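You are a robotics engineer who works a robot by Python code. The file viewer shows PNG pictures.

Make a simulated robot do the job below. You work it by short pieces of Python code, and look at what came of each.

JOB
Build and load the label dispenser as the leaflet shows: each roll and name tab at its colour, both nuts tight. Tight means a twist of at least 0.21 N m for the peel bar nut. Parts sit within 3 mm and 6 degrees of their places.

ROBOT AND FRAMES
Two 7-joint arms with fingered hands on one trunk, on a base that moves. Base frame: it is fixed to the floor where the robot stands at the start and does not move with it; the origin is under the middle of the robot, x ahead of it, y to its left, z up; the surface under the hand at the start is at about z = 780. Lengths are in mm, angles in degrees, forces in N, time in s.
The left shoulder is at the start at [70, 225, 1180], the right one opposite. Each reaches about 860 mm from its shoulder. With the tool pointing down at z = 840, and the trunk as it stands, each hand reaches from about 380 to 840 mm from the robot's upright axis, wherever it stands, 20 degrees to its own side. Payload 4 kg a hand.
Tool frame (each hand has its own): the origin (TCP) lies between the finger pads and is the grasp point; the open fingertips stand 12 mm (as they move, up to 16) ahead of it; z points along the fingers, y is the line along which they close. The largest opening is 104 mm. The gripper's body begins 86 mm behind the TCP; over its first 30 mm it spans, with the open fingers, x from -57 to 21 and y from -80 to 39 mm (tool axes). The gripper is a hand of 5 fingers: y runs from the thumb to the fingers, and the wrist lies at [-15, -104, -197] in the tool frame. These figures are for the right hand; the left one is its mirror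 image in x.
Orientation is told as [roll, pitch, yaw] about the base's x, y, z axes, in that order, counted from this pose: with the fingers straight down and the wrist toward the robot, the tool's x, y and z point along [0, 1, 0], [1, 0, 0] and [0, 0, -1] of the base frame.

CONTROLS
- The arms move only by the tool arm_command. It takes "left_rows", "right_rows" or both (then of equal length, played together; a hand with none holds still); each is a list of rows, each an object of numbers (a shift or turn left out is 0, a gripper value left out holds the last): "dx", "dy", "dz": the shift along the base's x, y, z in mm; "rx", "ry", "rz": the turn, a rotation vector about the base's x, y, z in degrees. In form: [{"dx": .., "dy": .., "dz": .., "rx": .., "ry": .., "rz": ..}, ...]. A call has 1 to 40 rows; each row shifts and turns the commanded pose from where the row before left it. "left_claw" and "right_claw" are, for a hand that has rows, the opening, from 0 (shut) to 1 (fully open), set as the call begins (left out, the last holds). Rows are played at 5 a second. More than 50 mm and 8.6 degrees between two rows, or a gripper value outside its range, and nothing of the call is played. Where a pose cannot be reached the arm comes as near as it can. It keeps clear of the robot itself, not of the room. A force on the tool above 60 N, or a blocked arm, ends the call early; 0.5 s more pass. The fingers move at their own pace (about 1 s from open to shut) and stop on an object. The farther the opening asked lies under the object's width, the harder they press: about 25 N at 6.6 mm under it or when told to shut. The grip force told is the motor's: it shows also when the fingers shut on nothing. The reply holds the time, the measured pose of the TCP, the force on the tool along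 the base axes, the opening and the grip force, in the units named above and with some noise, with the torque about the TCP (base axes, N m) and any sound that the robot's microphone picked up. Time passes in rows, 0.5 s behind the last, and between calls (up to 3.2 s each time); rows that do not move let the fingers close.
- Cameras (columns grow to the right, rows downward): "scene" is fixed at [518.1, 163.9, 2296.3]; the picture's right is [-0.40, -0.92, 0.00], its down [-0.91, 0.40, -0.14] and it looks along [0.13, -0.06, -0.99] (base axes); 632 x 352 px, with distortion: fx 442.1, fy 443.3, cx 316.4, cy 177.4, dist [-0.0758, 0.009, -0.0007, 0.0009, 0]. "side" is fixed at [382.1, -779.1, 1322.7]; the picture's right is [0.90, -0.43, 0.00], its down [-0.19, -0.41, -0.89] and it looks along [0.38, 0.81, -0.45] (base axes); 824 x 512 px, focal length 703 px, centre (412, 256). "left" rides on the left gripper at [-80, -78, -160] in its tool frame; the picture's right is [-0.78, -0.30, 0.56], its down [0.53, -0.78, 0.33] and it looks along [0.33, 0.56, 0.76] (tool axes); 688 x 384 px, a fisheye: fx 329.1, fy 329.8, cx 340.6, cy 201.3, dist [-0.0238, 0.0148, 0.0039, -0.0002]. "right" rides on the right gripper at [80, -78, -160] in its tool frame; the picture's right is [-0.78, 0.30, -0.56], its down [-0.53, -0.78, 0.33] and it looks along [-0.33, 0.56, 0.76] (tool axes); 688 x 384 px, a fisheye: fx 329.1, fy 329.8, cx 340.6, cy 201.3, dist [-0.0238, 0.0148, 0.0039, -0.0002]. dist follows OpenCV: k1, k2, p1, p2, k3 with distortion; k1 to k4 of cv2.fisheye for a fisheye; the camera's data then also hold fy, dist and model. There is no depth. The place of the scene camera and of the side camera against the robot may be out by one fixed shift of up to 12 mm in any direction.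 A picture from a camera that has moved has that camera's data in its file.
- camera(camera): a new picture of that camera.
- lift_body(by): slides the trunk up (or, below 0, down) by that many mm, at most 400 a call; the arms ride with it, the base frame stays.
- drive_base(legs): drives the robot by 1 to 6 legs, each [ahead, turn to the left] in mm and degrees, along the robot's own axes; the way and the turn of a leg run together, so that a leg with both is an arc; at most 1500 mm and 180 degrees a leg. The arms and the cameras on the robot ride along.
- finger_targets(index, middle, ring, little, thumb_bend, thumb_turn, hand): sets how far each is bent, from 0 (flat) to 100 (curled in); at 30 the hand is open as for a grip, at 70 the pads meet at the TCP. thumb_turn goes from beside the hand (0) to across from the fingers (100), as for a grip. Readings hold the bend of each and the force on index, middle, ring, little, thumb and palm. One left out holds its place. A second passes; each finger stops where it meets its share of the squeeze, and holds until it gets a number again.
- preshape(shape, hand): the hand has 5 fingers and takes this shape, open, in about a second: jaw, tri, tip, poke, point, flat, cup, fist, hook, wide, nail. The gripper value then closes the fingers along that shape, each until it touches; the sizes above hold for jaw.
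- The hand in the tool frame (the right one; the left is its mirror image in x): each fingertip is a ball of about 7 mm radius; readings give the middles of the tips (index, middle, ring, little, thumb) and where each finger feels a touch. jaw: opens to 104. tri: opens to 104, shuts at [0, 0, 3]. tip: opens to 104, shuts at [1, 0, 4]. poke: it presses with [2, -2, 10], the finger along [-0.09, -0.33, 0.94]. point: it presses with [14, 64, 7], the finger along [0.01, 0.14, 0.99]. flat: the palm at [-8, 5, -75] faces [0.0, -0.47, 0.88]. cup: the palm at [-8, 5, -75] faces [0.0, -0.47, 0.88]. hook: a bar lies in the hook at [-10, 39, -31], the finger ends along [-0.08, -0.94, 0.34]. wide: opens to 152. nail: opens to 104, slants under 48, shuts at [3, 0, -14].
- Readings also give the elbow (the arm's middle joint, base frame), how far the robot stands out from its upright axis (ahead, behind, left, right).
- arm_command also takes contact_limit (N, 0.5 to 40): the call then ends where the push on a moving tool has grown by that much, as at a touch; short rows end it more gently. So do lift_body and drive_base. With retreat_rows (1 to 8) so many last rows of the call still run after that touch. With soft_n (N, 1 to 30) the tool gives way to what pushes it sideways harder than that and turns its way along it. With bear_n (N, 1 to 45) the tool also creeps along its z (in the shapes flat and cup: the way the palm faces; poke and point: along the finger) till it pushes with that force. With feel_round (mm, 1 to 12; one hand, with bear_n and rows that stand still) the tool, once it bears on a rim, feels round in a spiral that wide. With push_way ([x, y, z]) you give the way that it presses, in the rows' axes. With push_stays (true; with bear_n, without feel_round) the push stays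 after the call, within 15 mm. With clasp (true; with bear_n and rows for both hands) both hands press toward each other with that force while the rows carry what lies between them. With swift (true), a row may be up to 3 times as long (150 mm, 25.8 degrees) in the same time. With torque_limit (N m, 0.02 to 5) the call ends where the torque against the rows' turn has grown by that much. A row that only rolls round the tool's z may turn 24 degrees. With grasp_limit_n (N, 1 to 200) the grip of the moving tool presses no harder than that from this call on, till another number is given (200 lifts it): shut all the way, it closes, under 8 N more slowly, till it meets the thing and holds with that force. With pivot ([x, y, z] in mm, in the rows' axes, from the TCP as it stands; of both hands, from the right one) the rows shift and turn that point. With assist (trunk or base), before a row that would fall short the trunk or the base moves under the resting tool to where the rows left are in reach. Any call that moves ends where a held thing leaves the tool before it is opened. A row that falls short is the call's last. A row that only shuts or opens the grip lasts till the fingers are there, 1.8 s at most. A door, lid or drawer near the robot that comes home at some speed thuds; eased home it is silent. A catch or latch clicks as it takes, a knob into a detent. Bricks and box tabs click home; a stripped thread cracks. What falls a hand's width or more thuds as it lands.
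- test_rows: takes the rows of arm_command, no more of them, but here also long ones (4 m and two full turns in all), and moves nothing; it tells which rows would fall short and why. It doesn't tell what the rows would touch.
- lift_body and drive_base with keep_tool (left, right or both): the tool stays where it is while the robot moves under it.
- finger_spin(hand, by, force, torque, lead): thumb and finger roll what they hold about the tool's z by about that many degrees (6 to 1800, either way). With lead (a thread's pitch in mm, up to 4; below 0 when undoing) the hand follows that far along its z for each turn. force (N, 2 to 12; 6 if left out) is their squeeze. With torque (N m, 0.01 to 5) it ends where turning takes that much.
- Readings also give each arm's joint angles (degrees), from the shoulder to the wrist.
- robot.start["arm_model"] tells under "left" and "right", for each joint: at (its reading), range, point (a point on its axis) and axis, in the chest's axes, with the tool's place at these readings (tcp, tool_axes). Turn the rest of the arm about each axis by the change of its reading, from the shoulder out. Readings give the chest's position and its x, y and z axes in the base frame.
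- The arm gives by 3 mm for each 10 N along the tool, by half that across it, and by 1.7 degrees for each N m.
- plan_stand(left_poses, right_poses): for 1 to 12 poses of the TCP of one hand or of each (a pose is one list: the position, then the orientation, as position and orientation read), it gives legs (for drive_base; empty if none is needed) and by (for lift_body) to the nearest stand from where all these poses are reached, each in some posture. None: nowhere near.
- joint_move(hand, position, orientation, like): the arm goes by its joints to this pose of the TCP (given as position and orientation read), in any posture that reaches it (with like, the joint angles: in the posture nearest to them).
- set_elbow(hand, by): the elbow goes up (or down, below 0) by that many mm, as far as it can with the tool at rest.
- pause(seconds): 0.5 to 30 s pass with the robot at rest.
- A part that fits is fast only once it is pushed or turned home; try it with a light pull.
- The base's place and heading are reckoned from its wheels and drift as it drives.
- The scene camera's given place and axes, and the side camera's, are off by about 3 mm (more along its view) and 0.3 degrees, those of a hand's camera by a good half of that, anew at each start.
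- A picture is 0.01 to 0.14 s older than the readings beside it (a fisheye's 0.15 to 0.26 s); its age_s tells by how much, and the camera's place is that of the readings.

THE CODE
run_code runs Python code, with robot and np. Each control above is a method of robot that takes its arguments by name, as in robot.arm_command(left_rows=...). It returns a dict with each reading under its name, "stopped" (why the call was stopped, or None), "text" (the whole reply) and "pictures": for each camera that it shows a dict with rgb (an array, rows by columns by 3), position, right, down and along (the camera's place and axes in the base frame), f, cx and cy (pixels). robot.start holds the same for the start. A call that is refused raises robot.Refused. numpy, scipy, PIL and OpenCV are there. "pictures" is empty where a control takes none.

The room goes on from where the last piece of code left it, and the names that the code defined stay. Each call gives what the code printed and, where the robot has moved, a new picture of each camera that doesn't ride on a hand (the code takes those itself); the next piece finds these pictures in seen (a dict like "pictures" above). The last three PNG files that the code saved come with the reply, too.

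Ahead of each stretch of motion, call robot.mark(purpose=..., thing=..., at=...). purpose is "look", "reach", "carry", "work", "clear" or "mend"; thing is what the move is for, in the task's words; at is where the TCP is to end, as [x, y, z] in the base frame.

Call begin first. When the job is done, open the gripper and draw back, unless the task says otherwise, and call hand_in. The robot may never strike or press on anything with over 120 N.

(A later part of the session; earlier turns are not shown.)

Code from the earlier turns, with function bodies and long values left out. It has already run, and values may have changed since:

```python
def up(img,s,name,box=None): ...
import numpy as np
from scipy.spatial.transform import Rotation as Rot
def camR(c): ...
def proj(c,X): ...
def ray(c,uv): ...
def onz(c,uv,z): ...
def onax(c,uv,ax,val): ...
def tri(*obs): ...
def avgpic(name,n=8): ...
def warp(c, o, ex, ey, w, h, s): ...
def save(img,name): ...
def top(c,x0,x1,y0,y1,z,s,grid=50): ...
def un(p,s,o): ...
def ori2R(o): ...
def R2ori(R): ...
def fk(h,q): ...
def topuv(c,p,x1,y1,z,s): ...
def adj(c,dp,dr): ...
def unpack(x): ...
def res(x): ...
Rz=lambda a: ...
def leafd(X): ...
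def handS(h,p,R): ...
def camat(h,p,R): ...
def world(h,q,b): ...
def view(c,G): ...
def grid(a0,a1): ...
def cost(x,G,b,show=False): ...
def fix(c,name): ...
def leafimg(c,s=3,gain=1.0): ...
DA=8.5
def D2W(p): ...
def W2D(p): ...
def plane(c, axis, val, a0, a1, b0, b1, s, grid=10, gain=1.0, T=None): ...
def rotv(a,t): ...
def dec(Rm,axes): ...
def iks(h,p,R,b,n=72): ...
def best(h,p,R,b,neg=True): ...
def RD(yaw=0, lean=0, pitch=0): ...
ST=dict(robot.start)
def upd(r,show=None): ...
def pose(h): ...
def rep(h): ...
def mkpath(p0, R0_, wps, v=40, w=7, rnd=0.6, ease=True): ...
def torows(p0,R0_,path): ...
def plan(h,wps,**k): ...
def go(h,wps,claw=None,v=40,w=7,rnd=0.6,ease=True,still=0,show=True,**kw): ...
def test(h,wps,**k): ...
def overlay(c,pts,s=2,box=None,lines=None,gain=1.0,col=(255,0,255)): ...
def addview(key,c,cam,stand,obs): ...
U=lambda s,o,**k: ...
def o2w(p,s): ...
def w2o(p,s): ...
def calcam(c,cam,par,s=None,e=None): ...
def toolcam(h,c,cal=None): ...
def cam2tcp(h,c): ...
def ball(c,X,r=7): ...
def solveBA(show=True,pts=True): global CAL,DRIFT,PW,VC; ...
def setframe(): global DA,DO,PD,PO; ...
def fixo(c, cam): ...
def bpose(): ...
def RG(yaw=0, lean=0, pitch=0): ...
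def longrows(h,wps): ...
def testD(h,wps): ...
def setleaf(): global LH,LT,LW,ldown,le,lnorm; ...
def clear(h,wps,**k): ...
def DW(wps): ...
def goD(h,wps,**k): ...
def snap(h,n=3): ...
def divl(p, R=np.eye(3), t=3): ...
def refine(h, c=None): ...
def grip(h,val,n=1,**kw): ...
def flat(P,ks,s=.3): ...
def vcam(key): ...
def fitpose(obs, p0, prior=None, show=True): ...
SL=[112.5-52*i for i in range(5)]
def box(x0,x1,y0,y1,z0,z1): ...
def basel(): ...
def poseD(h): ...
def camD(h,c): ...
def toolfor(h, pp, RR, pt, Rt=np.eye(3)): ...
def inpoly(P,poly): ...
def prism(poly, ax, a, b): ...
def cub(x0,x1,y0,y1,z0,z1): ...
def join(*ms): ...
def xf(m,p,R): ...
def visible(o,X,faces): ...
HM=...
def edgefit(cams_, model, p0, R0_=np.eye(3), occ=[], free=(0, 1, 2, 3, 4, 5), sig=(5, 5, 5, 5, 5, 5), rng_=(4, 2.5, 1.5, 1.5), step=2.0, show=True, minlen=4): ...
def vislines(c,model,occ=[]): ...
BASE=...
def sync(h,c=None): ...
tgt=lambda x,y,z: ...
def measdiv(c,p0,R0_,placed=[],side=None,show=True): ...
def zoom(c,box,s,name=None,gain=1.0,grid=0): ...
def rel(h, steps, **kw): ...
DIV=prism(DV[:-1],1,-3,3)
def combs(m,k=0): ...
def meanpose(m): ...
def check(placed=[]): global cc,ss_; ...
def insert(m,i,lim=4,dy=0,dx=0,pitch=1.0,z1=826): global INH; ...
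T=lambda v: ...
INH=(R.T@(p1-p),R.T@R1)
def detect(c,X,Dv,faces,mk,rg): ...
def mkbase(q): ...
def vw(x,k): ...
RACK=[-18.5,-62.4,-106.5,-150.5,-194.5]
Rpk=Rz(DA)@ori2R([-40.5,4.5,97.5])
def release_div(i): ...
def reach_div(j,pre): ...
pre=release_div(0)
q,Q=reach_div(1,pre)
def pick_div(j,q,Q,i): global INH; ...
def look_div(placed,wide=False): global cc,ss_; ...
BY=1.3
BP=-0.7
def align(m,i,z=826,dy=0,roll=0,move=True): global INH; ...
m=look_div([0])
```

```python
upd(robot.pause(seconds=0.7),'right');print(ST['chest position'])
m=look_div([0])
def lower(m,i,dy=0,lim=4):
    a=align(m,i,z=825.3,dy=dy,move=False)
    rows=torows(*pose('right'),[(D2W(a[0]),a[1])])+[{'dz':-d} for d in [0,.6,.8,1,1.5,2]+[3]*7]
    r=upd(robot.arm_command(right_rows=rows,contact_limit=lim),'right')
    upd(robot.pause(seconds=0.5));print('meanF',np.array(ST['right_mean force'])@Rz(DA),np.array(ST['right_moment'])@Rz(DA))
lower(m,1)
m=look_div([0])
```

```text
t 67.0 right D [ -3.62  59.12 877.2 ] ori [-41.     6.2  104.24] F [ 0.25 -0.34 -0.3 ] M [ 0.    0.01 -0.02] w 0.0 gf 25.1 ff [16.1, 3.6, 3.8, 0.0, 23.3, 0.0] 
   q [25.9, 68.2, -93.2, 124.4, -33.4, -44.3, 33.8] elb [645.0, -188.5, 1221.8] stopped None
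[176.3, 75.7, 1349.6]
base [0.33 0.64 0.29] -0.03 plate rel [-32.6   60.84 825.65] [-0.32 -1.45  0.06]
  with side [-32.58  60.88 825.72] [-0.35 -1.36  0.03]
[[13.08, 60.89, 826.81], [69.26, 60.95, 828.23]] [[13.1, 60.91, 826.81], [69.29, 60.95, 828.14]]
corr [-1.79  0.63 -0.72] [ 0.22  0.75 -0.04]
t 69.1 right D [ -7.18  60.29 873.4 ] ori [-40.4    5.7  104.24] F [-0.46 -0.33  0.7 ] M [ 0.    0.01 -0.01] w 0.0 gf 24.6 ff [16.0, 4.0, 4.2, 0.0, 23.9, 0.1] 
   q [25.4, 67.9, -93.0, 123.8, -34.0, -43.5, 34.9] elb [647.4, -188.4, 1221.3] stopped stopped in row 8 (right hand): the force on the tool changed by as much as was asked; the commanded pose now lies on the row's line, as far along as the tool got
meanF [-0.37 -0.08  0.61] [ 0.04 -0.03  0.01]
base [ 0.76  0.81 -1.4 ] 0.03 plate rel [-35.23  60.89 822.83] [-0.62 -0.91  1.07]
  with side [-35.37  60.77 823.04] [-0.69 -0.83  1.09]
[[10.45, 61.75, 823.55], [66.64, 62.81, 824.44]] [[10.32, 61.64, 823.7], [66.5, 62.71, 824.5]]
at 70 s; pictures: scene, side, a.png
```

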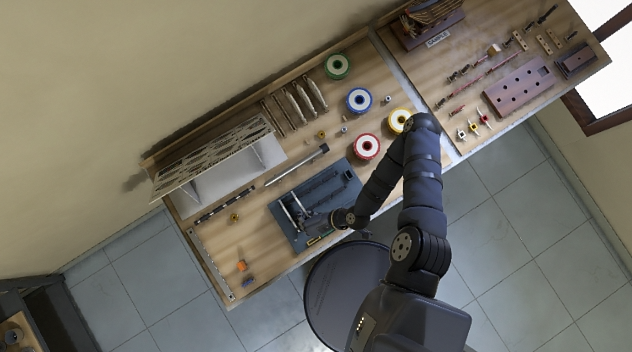

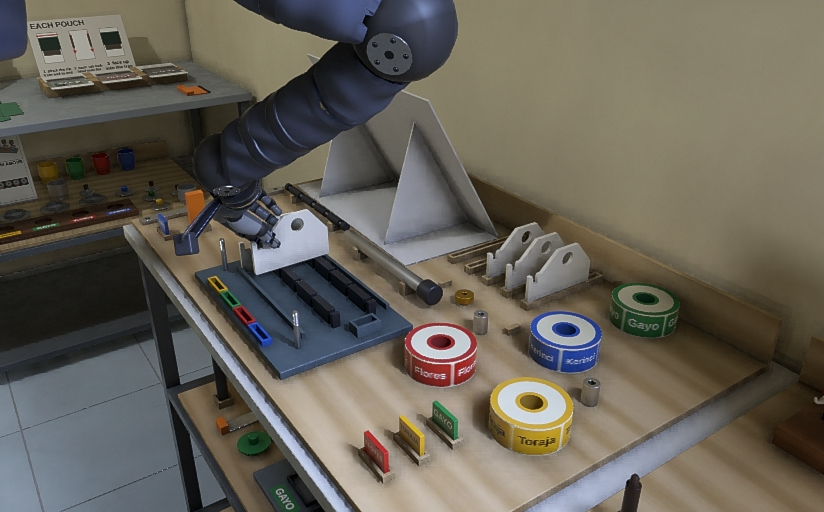

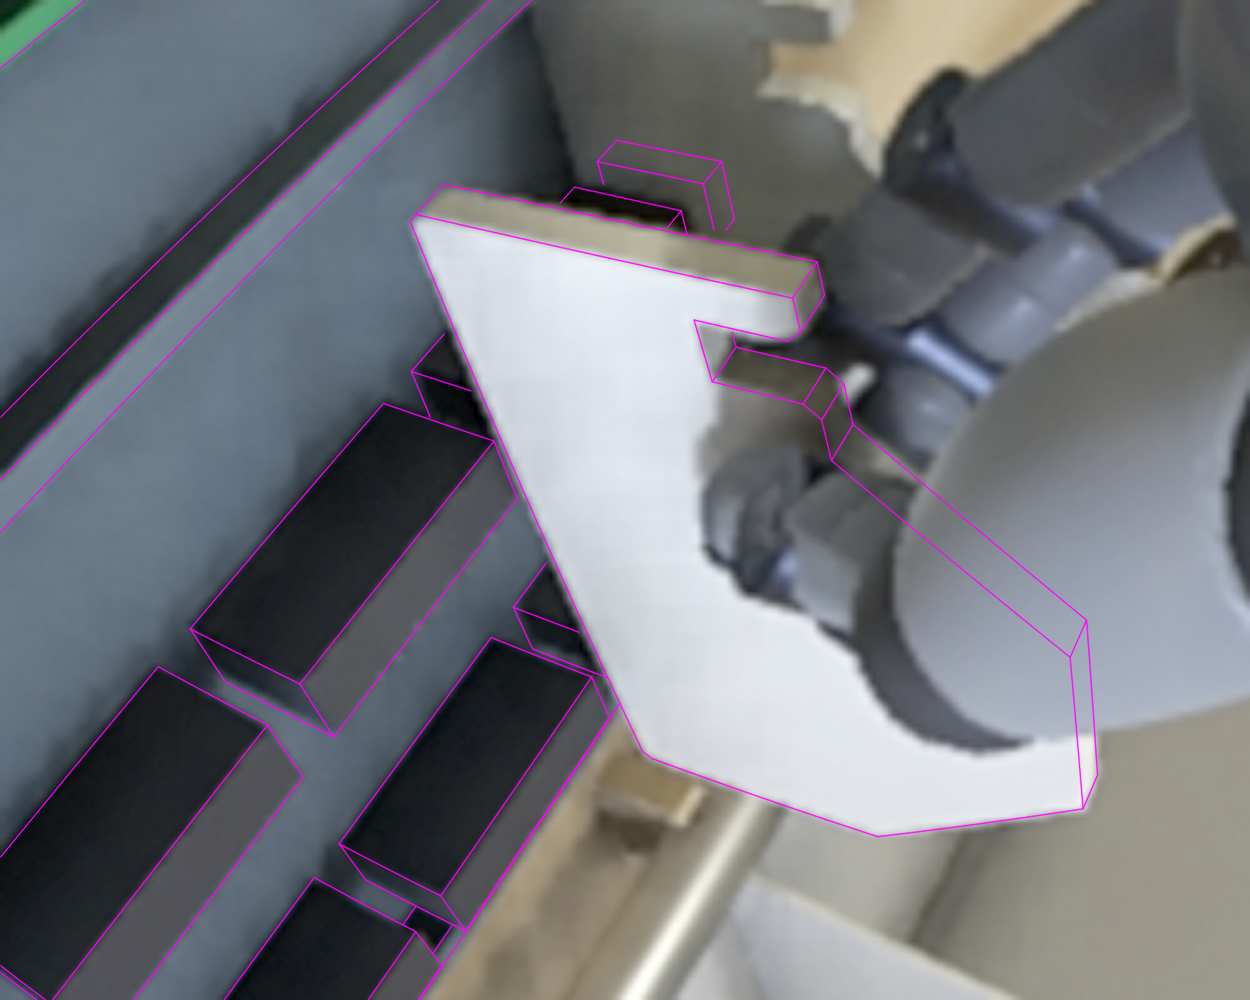

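```python
def pivfront(m):
    p1,R1=meanpose(m);p,R=poseD('right');return (Rz(DA)@(p1+R1@[45.5,0,0]-p)).tolist()
p,R=poseD('right');p1,R1=meanpose(m);INH=(R.T@(p1-p),R.T@R1)
r=rel('right',[(0,0,0,-2,-0.5,-0.75)]*2+[(0,0.25,0)]*5+[(0,0,0)]*2,bear_n=2,push_way=[0,0,-1],pivot=pivfront(m))
upd(robot.pause(seconds=0.5));print('meanF',np.array(ST['right_mean force'])@Rz(DA),np.array(ST['right_moment'])@Rz(DA))
m=look_div([0])
```

```text
t 71.6 right D [ -7.27  64.25 873.3 ] ori [-40.4    9.7  102.94] F [-0.16 -0.38  0.7 ] M [ 0.01 -0.04  0.02] w 0.0 gf 24.7 ff [15.1, 3.2, 5.4, 0.1, 24.1, 0.1] 
   q [27.4, 65.2, -93.7, 124.8, -26.5, -49.2, 28.0] elb [644.5, -175.1, 1212.2] stopped None
meanF [-0.29 -0.26  0.73] [-0.01 -0.06 -0.01]
base [1.56 0.42 0.13] -0.02 plate rel [-35.84  58.45 822.44] [-5.3  -1.52  4.31]
  with side [-35.86  58.45 822.58] [-5.35 -1.44  4.3 ]
[[9.72, 61.94, 823.49], [65.74, 66.23, 824.78]] [[9.7, 61.92, 823.56], [65.72, 66.2, 824.77]]
at 72 s; pictures: scene, side, a.png
```

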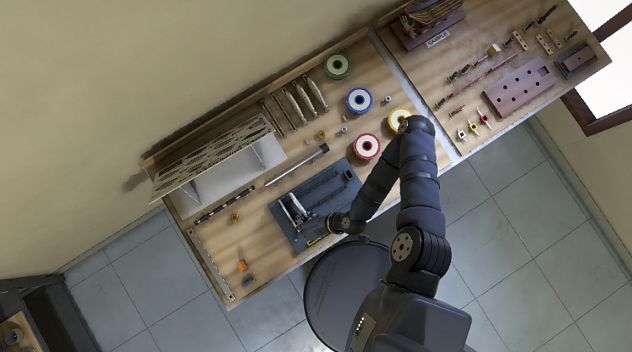

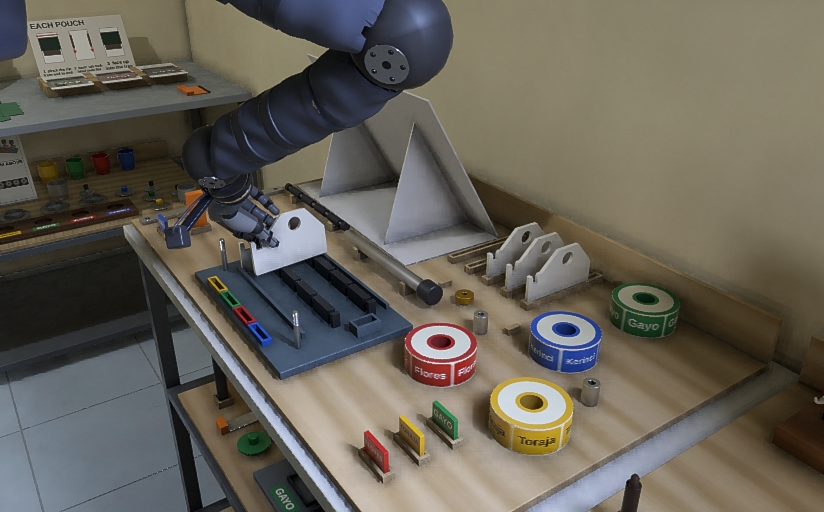

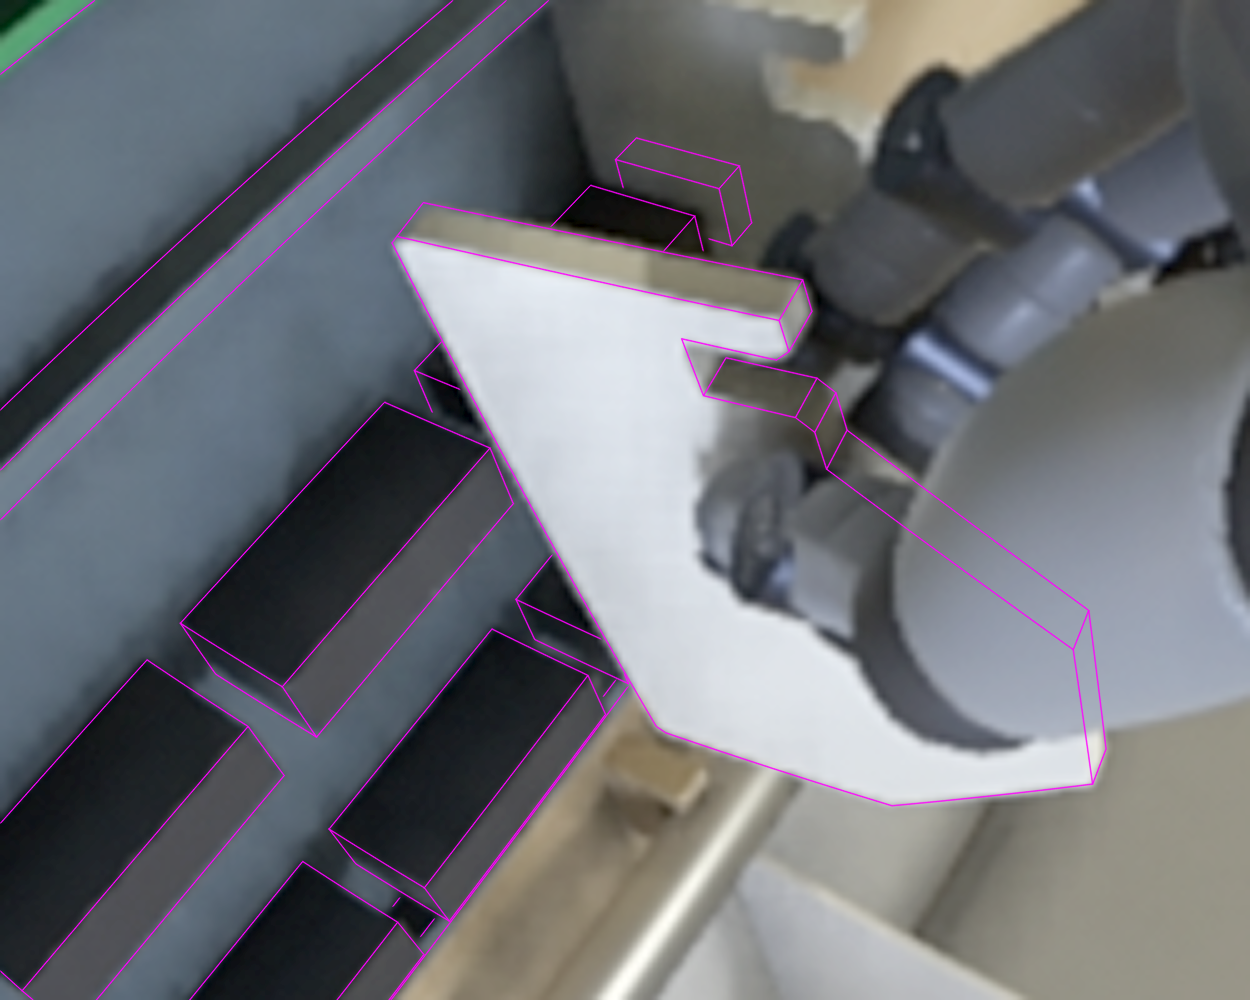

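```python
p,R=poseD('right');p1,R1=meanpose(m);INH=(R.T@(p1-p),R.T@R1)
r=rel('right',[(0,0.03,0,0,0,-1)]*3+[(0,0.03,0,0,0,-0.4)]*7+[(0,0,0)]*2,bear_n=2,push_way=[0,0,-1],pivot=pivfront(m))
upd(robot.pause(seconds=0.5));print('meanF',np.array(ST['right_mean force'])@Rz(DA),np.array(ST['right_moment'])@Rz(DA),ST['right_touch'])
m=look_div([0])
```

```text
t 75.0 right D [ -6.29  67.33 870.1 ] ori [-40.    10.    97.14] F [-0.12  0.52 -0.5 ] M [-0.03  0.02  0.02] w 0.0 gf 25.1 ff [15.8, 2.8, 4.9, 0.0, 23.6, 0.0] 
   q [26.2, 62.5, -92.3, 124.5, -24.8, -55.4, 29.8] elb [641.9, -167.3, 1200.0] stopped None
meanF [ 0.03 -0.09 -0.25] [0.03 0.05 0.02] [[8.2, 2.6, 3.9], [-10.0, 0.1, 3.0], [-26.3, -2.3, 0.2], None, [0.1, -3.6, 2.2]]
base [ 0.53  1.47 -0.13] -0.1 plate rel [-36.48  62.99 819.48] [-5.26  0.1  -0.92]
  with side [-37.05  62.63 820.14] [-5.4   0.26 -0.83]
[[9.21, 62.26, 819.43], [65.4, 61.36, 819.37]] [[8.64, 61.95, 819.96], [64.84, 61.13, 819.74]]
at 76 s; pictures: scene, side, a.png
```

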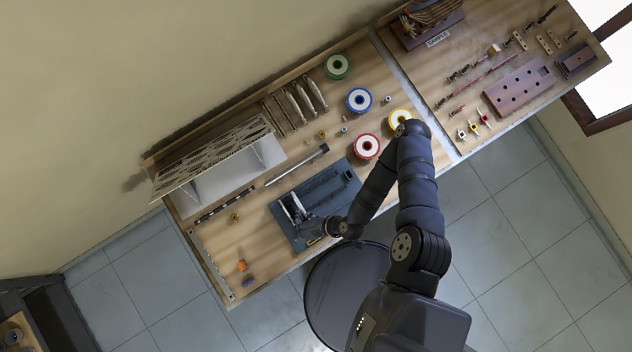

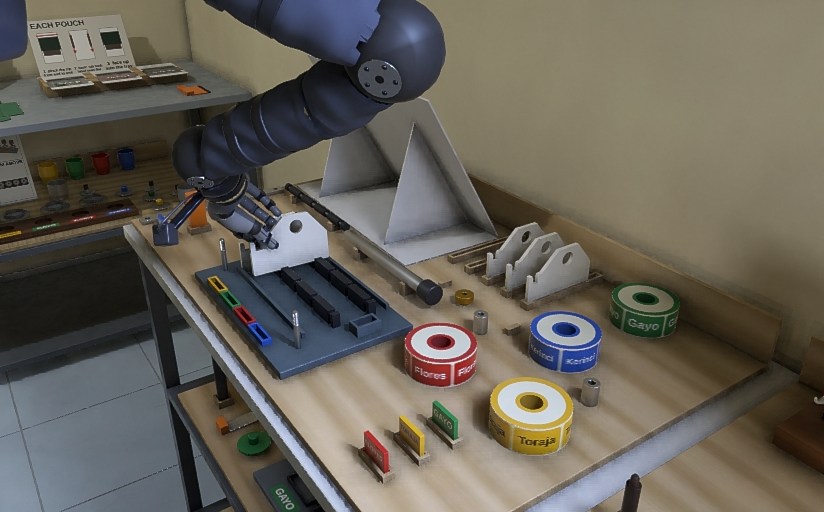

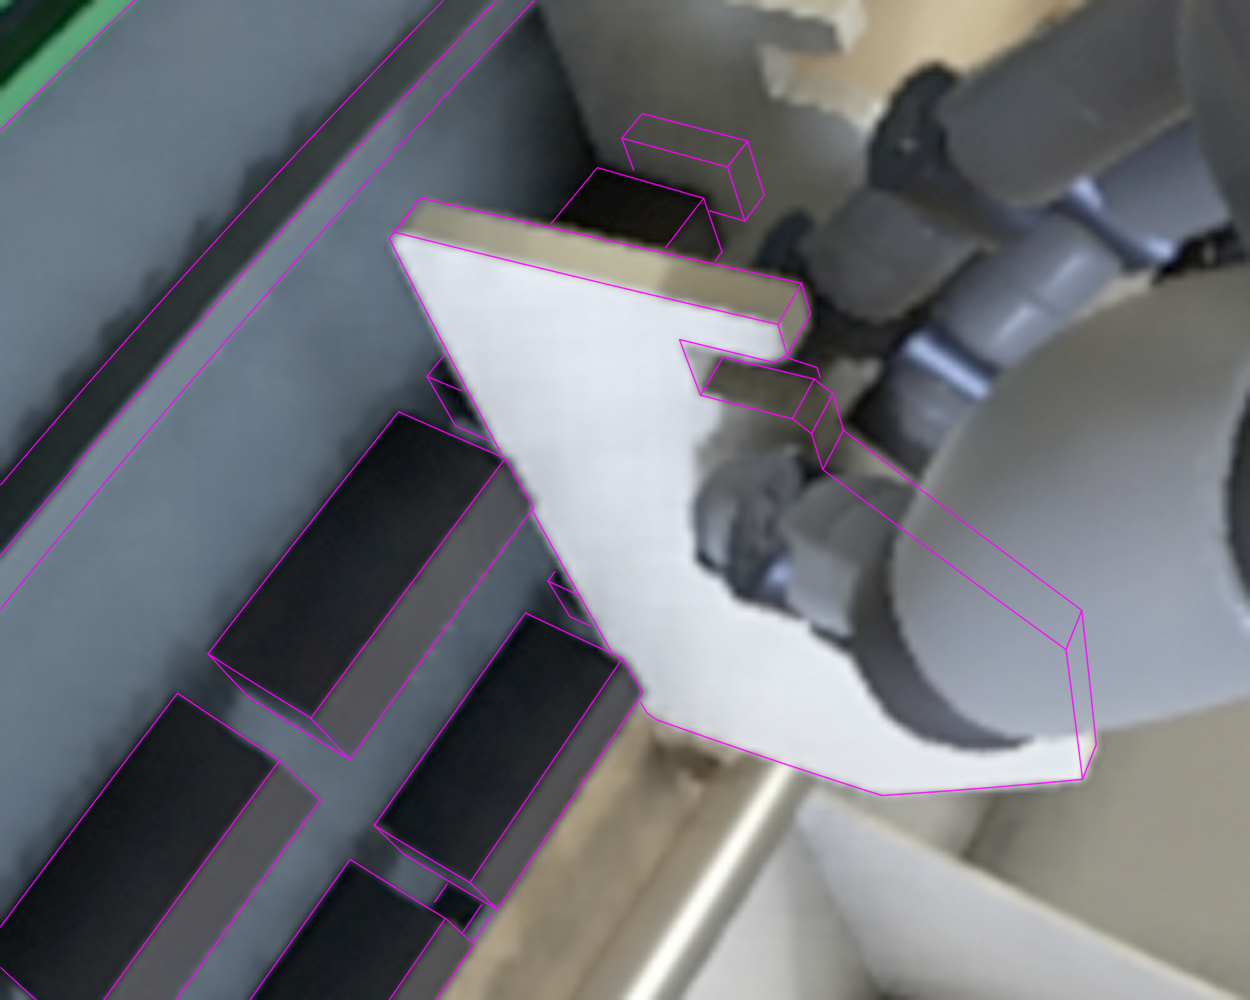

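```python
def seat(m):
    global INH
    p,R=poseD('right');p1,R1=meanpose(m);INH=(R.T@(p1-p),R.T@R1);pb,Rb=m[1]
    rv=np.degrees(Rot.from_matrix(Rb.T@R1).as_rotvec());q=(p1+R1@[45.5,0,0]-pb)@Rb;d=823.5-q[2]
    dr=(np.array([0,BP,-0.3])-rv)/3;dx=(10.5-q[0]-d*np.radians(rv[1]))/3
    piv=Rz(DA)@(p1+R1@[45.5,0,d]-p);n=int((q[2]-801-3+3)/3+.99)
    r=rel('right',[(dx,0,-1,*dr)]*3+[(0,0,-3)]*n,contact_limit=5,pivot=piv.tolist())
    upd(robot.pause(seconds=0.5));print('meanF',np.array(ST['right_mean force'])@Rz(DA))
seat(m)
m=look_div([0])
```

```text
t 78.1 right D [ -7.06  62.39 851.4 ] ori [-41.8    5.    97.34] F [ 1.3  -1.42  1.3 ] M [-0.01  0.06  0.01] w 0.0 gf 24.9 ff [16.2, 2.7, 4.6, 0.0, 23.7, 0.1] 
   q [21.2, 62.6, -91.1, 119.9, -37.6, -50.8, 39.6] elb [637.3, -177.9, 1190.0] stopped stopped in row 10 (right hand): the force on the tool changed by as much as was asked; the commanded pose now lies on the row's line, as far along as the tool got
meanF [ 0.58 -0.28  1.03]
base [ 0.02 -0.73  0.64] -0.05 plate rel [-34.84  63.14 800.32] [-0.23 -0.87 -0.73]
  with side [-35.59  62.49 800.96] [-0.24 -1.15 -0.48]
[[10.85, 62.56, 801.01], [67.04, 61.85, 801.86]] [[10.1, 62.11, 801.88], [66.29, 61.64, 803.0]]
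at 79 s; pictures: scene, side, a.png
```

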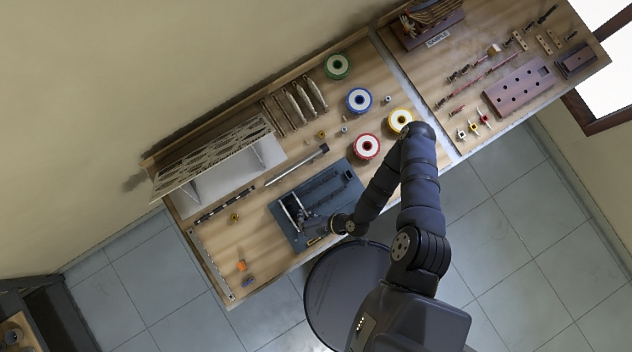

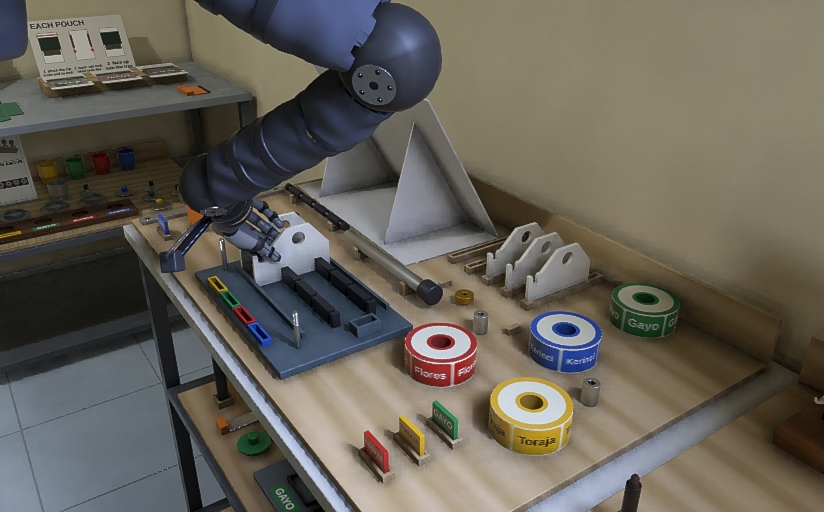

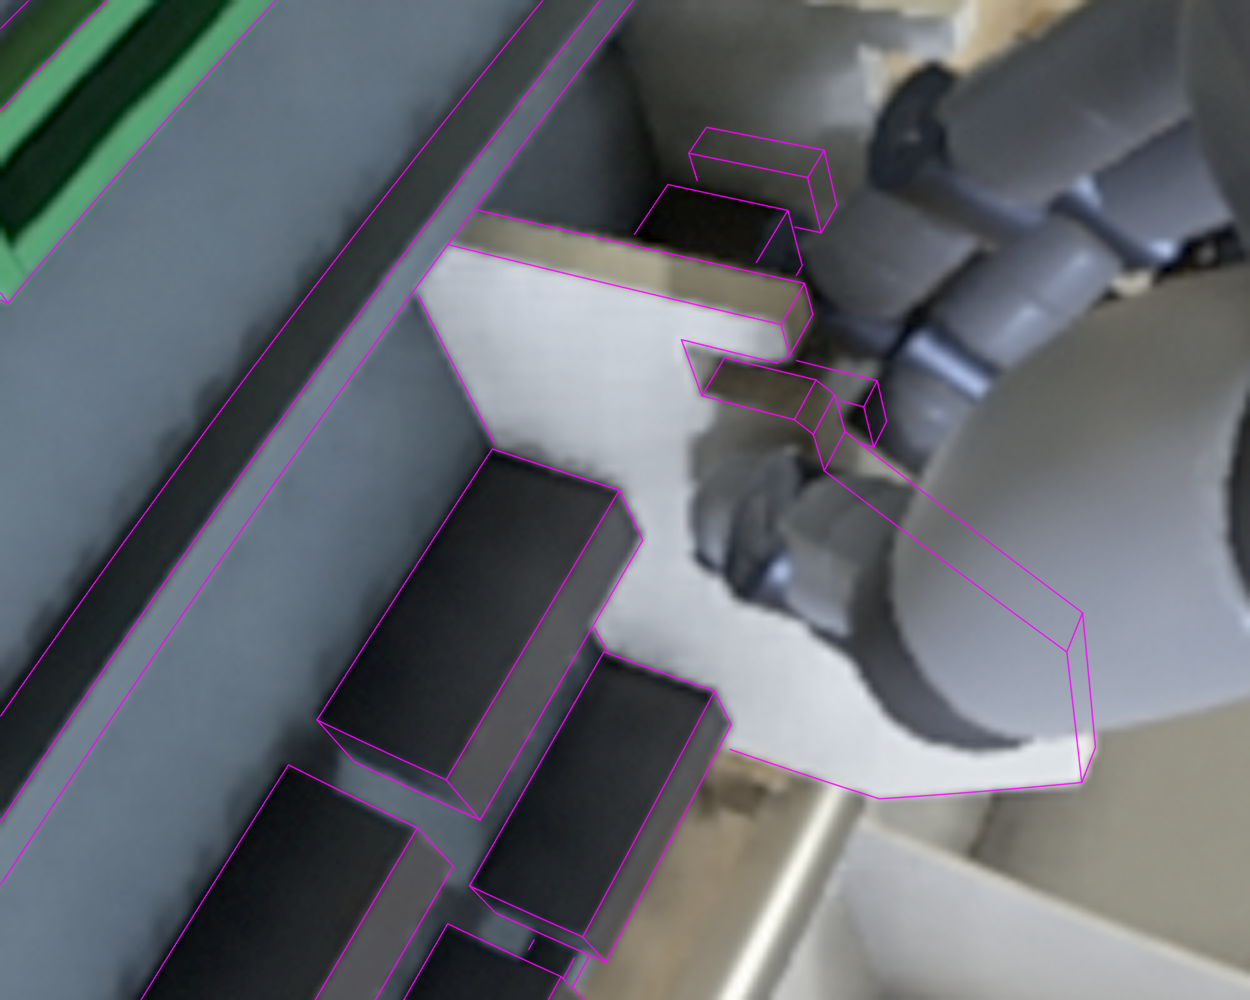

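```python
sd=avgpic('side',4);sc=avgpic('scene',4);cr=snap('right')
up(sd['rgb'],1.6,'a.png');up(sc['rgb'],2,'b.png');up(cr['rgb'],1.8,'c.png')
```

```text
at 79 s; pictures: a.png, b.png, c.png
```

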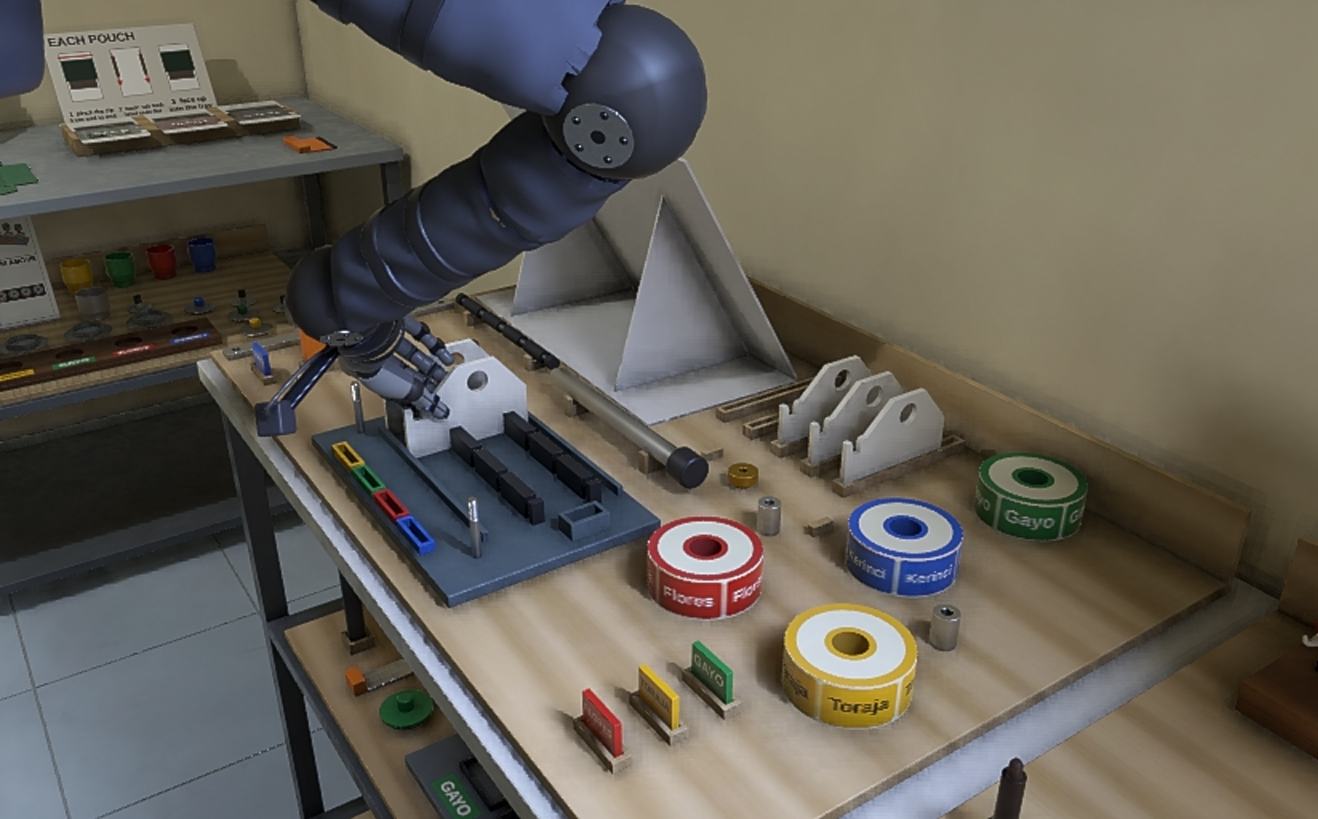

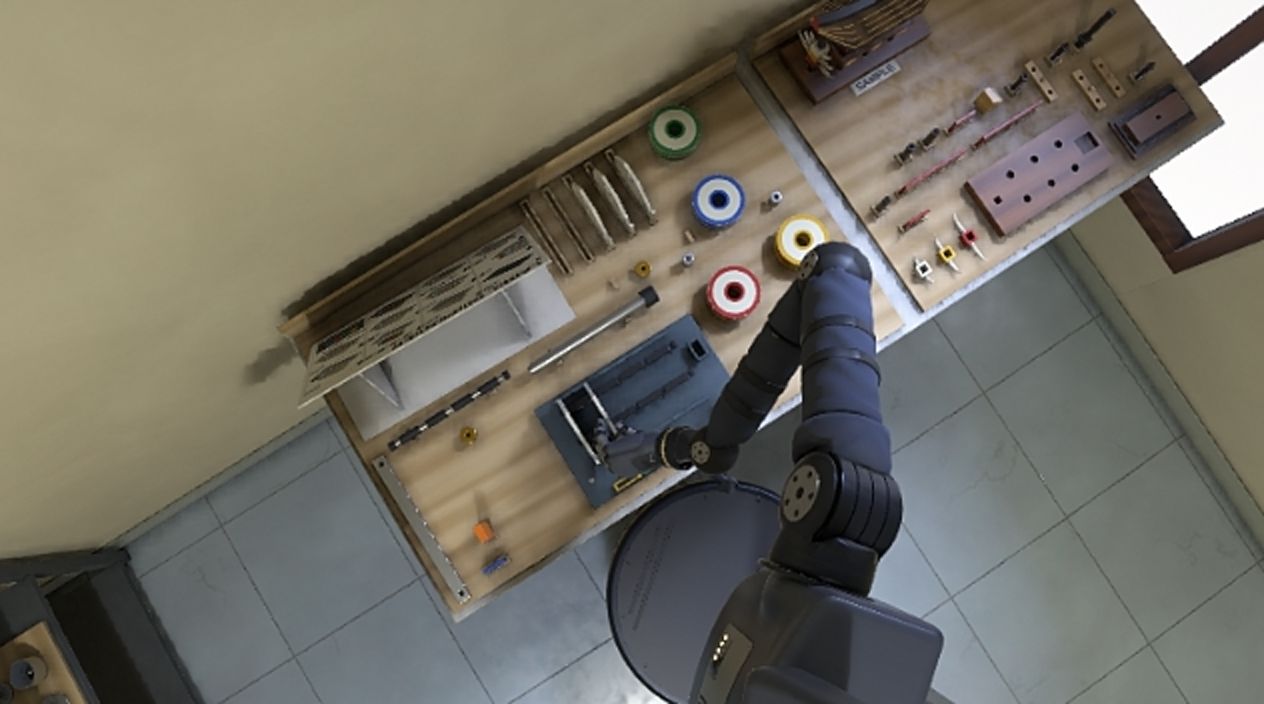

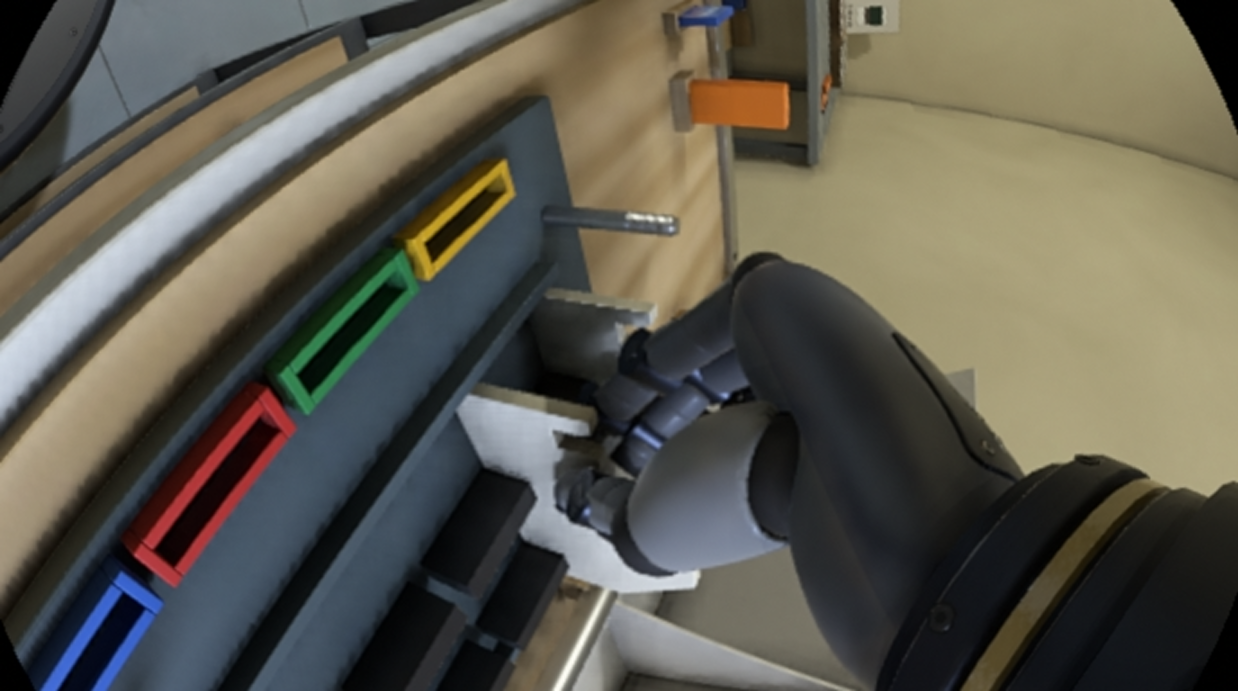

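```python
BY=2.4;BW=-0.6
def align(m,i,z=826,dy=0,roll=0,move=True,dyaw=0):
    global INH
    p1,R1=meanpose(m);pb,Rb=m[1];p,R=poseD('right');INH=(R.T@(p1-p),R.T@R1)
    Rp=Rot.from_euler('xyz',[roll,BP,BW+dyaw],degrees=True).as_matrix()
    a=toolfor('right',p1,R1,Rb@[-35.0,SL[i]+BY+dy,z]+pb,Rb@Rp);print('corr',a[0]-p,np.degrees(Rot.from_matrix(a[1]@pose('right')[1].T).as_rotvec()))
    if move: goD('right',[a],v=8,w=3,rnd=0.4,still=2)
    return a
pre=release_div(1); q,Q=reach_div(2,pre)
```

```text
t 80.0 right D [ -7.19  61.5  853.  ] ori [-42.     4.9   97.44] F [-0.07  0.21 -0.1 ] M [ 0.03  0.03 -0.01] w 17.9 gf 0.1 ff [0.0, 0.0, 0.0, 0.0, 0.0, 0.1] 
   q [21.1, 62.7, -91.1, 119.8, -37.9, -50.7, 39.8] elb [634.9, -182.9, 1192.2] stopped None
  tips [[6.1, 15.2, 3.7], [-10.6, 14.5, 3.4], [-26.8, 15.9, 0.1], [-42.9, 17.5, -11.6], [0.9, -17.4, 2.9]]
every row is in reach
right fingertips at the last pose, as now bent (base frame): [[874.0, 47.0, 875.0], [885.0, 51.0, 887.0], [895.0, 56.0, 900.0], [898.0, 60.0, 919.0], [886.0, 17.0, 883.0]]
t 83.1 right D [ 263.29 -105.04  884.1 ] ori [-40.4    4.4   97.64] F [-0.05  0.31 -0.3 ] M [-0.01  0.01  0.04] w 18.0 gf 0.1 ff [0.0, 0.0, 0.0, 0.1, 0.0, 0.0] 
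   q [50.0, 80.9, -103.5, 82.5, -133.6, -16.0, 154.6] elb [659.3, -212.7, 1299.9] stopped None
fit [ 269.54 -106.16  789.25] rot [ 0.26 -0.03 -0.08] d [-2.46  0.34 -0.25  0.26 -0.03 -0.08] n [160] mad 0.23
at 83 s; pictures: scene, side, a.png
```

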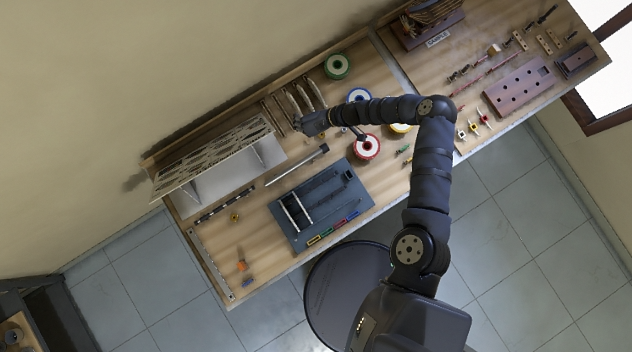

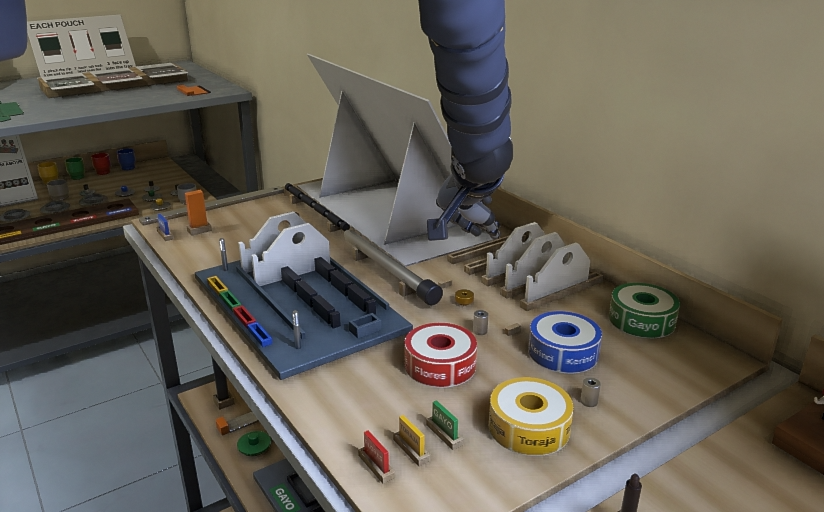

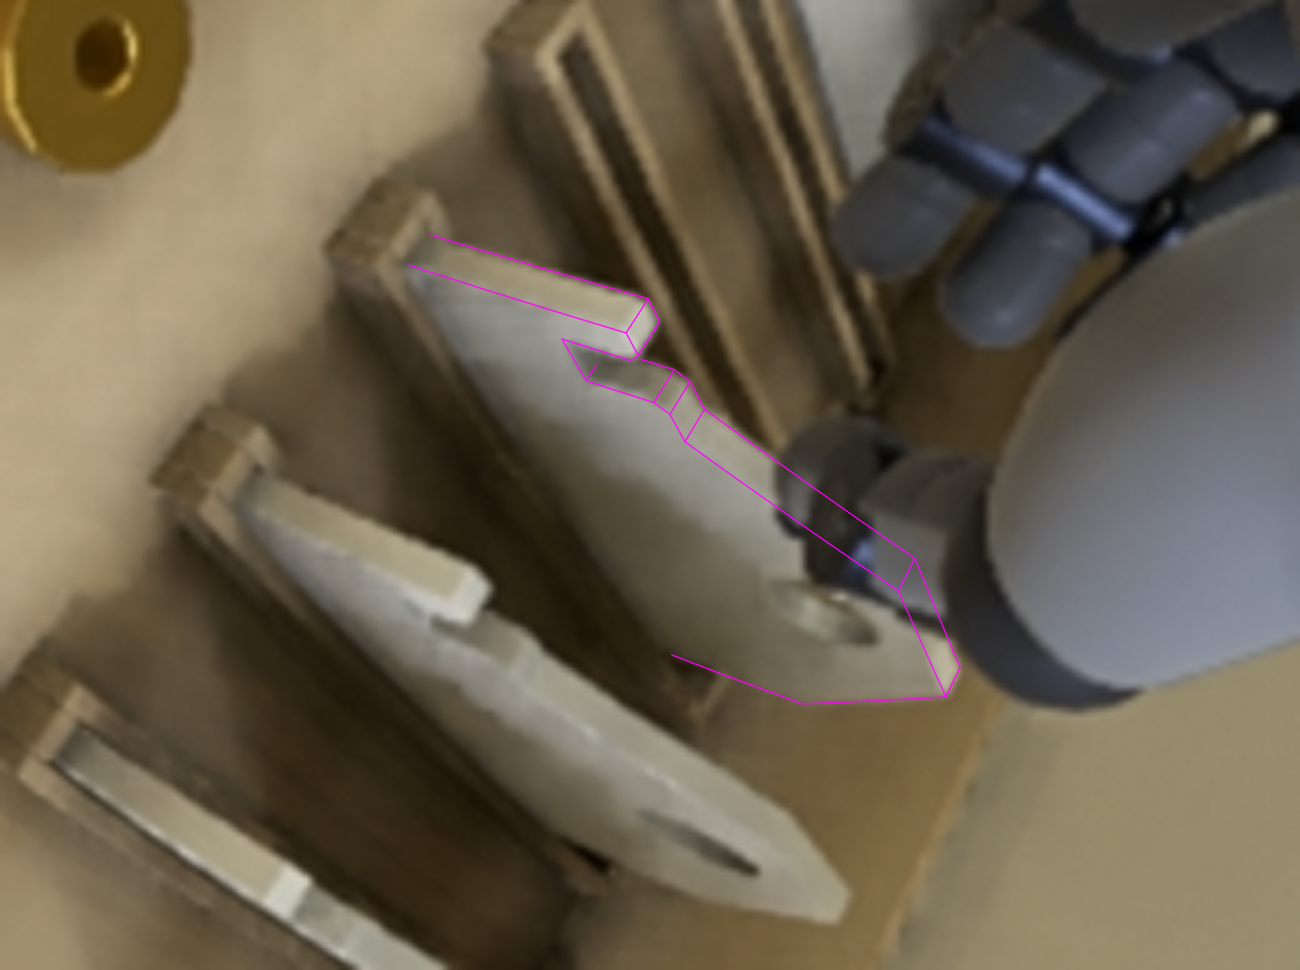

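```python
pick_div(2,q,Q,2); m=look_div([0,1])
```

```text
t 85.8 right D [ 297.42 -105.5   834.9 ] ori [-40.4    4.5   97.54] F [ 1.41 -0.73  2.6 ] M [0.03 0.01 0.02] w 1.0 gf 25.0 ff [11.8, 3.2, 2.3, 0.0, 17.2, 0.1] 
   q [48.6, 69.7, -107.4, 64.1, -135.7, -24.2, 161.2] elb [674.2, -168.5, 1259.5] stopped None
  tips [[6.9, 7.7, 4.3], [-10.7, 6.6, 4.2], [-27.7, 3.7, 0.6], [-43.7, 5.0, -11.3], [1.2, -7.5, 3.3]]
t 89.0 right D [ -5.5   10.03 876.8 ] ori [-40.4    4.6   97.34] F [-0.39 -0.55 -0.5 ] M [0.   0.01 0.01] w 0.1 gf 25.0 ff [16.1, 4.5, 4.0, 0.0, 24.5, 0.0] 
   q [31.3, 73.4, -106.0, 126.0, -44.3, -49.6, 50.1] elb [648.5, -200.9, 1248.2] stopped None
[[7.8, 4.7, 3.6], [-9.0, 1.0, 2.1], [-27.6, -1.4, 0.9], None, [1.7, -3.4, 2.8]]
base [ 1.78 -0.17  0.3 ] -0.14 plate rel [-35.62  12.44 830.05] [-0.46  3.03 -3.32]
  with side [-36.12  12.02 830.67] [-0.67  3.2  -3.23]
[[9.94, 9.78, 827.65], [65.96, 6.52, 824.69]] [[9.44, 9.43, 828.14], [65.46, 6.24, 825.03]]
at 89 s; pictures: scene, side, a.png
```

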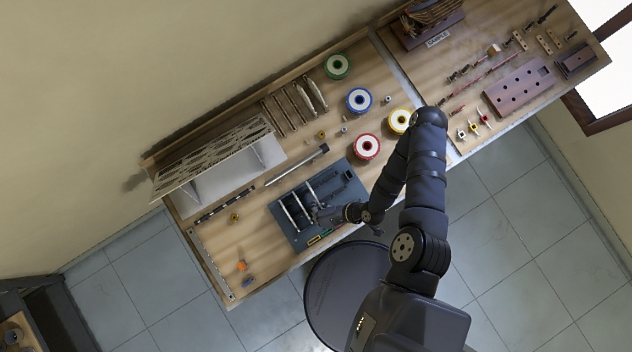

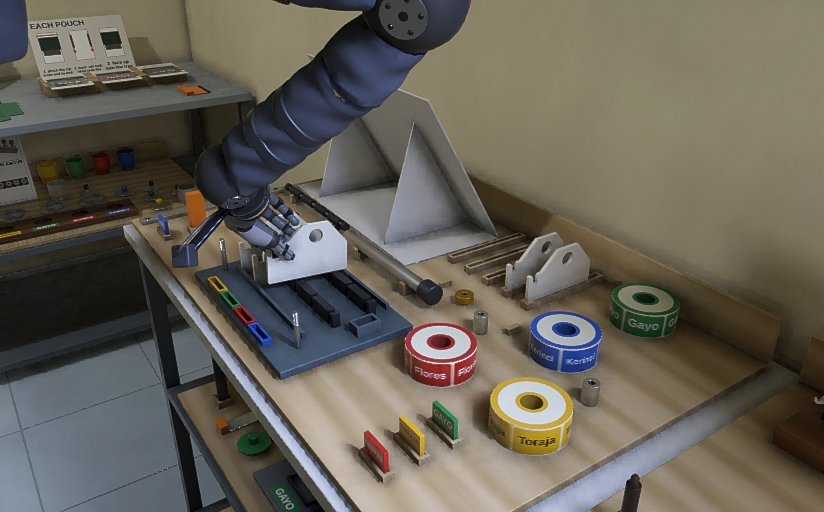

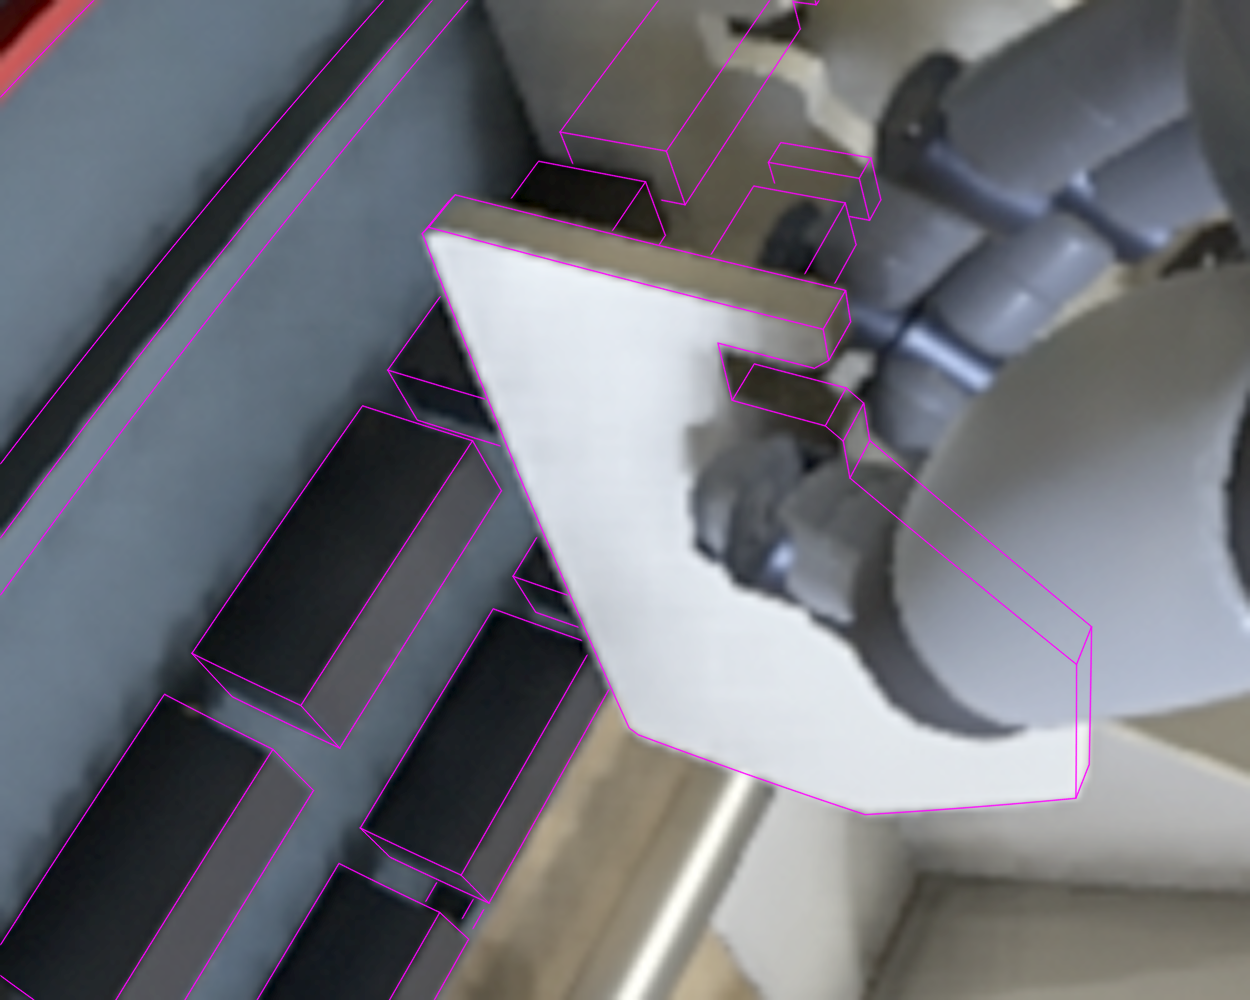

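```python
align(m,2); m=look_div([0,1])
```

```text
corr [-2.13 -0.58 -2.72] [ 1.1  -3.69  2.68]
t 90.1 right D [ -7.47   7.81 875.6 ] ori [-44.2    4.8  100.04] F [-0.55 -0.93 -0.3 ] M [ 0.    0.01 -0.01] w 0.3 gf 25.1 ff [15.5, 4.5, 4.1, 0.0, 24.0, 0.1] 
   q [29.6, 72.6, -106.6, 124.8, -50.1, -51.2, 49.8] elb [647.7, -201.9, 1241.9] stopped None
base [-0.12  2.11 -0.31] -0.05 plate rel [-33.89  12.17 826.07] [ 0.96 -0.99 -1.03]
  with side [-34.91  11.32 827.06] [ 0.62 -0.73 -0.87]
[[11.79, 11.34, 826.85], [67.98, 10.31, 827.81]] [[10.78, 10.62, 827.63], [66.97, 9.77, 828.34]]
at 90 s; pictures: scene, side, a.png
```

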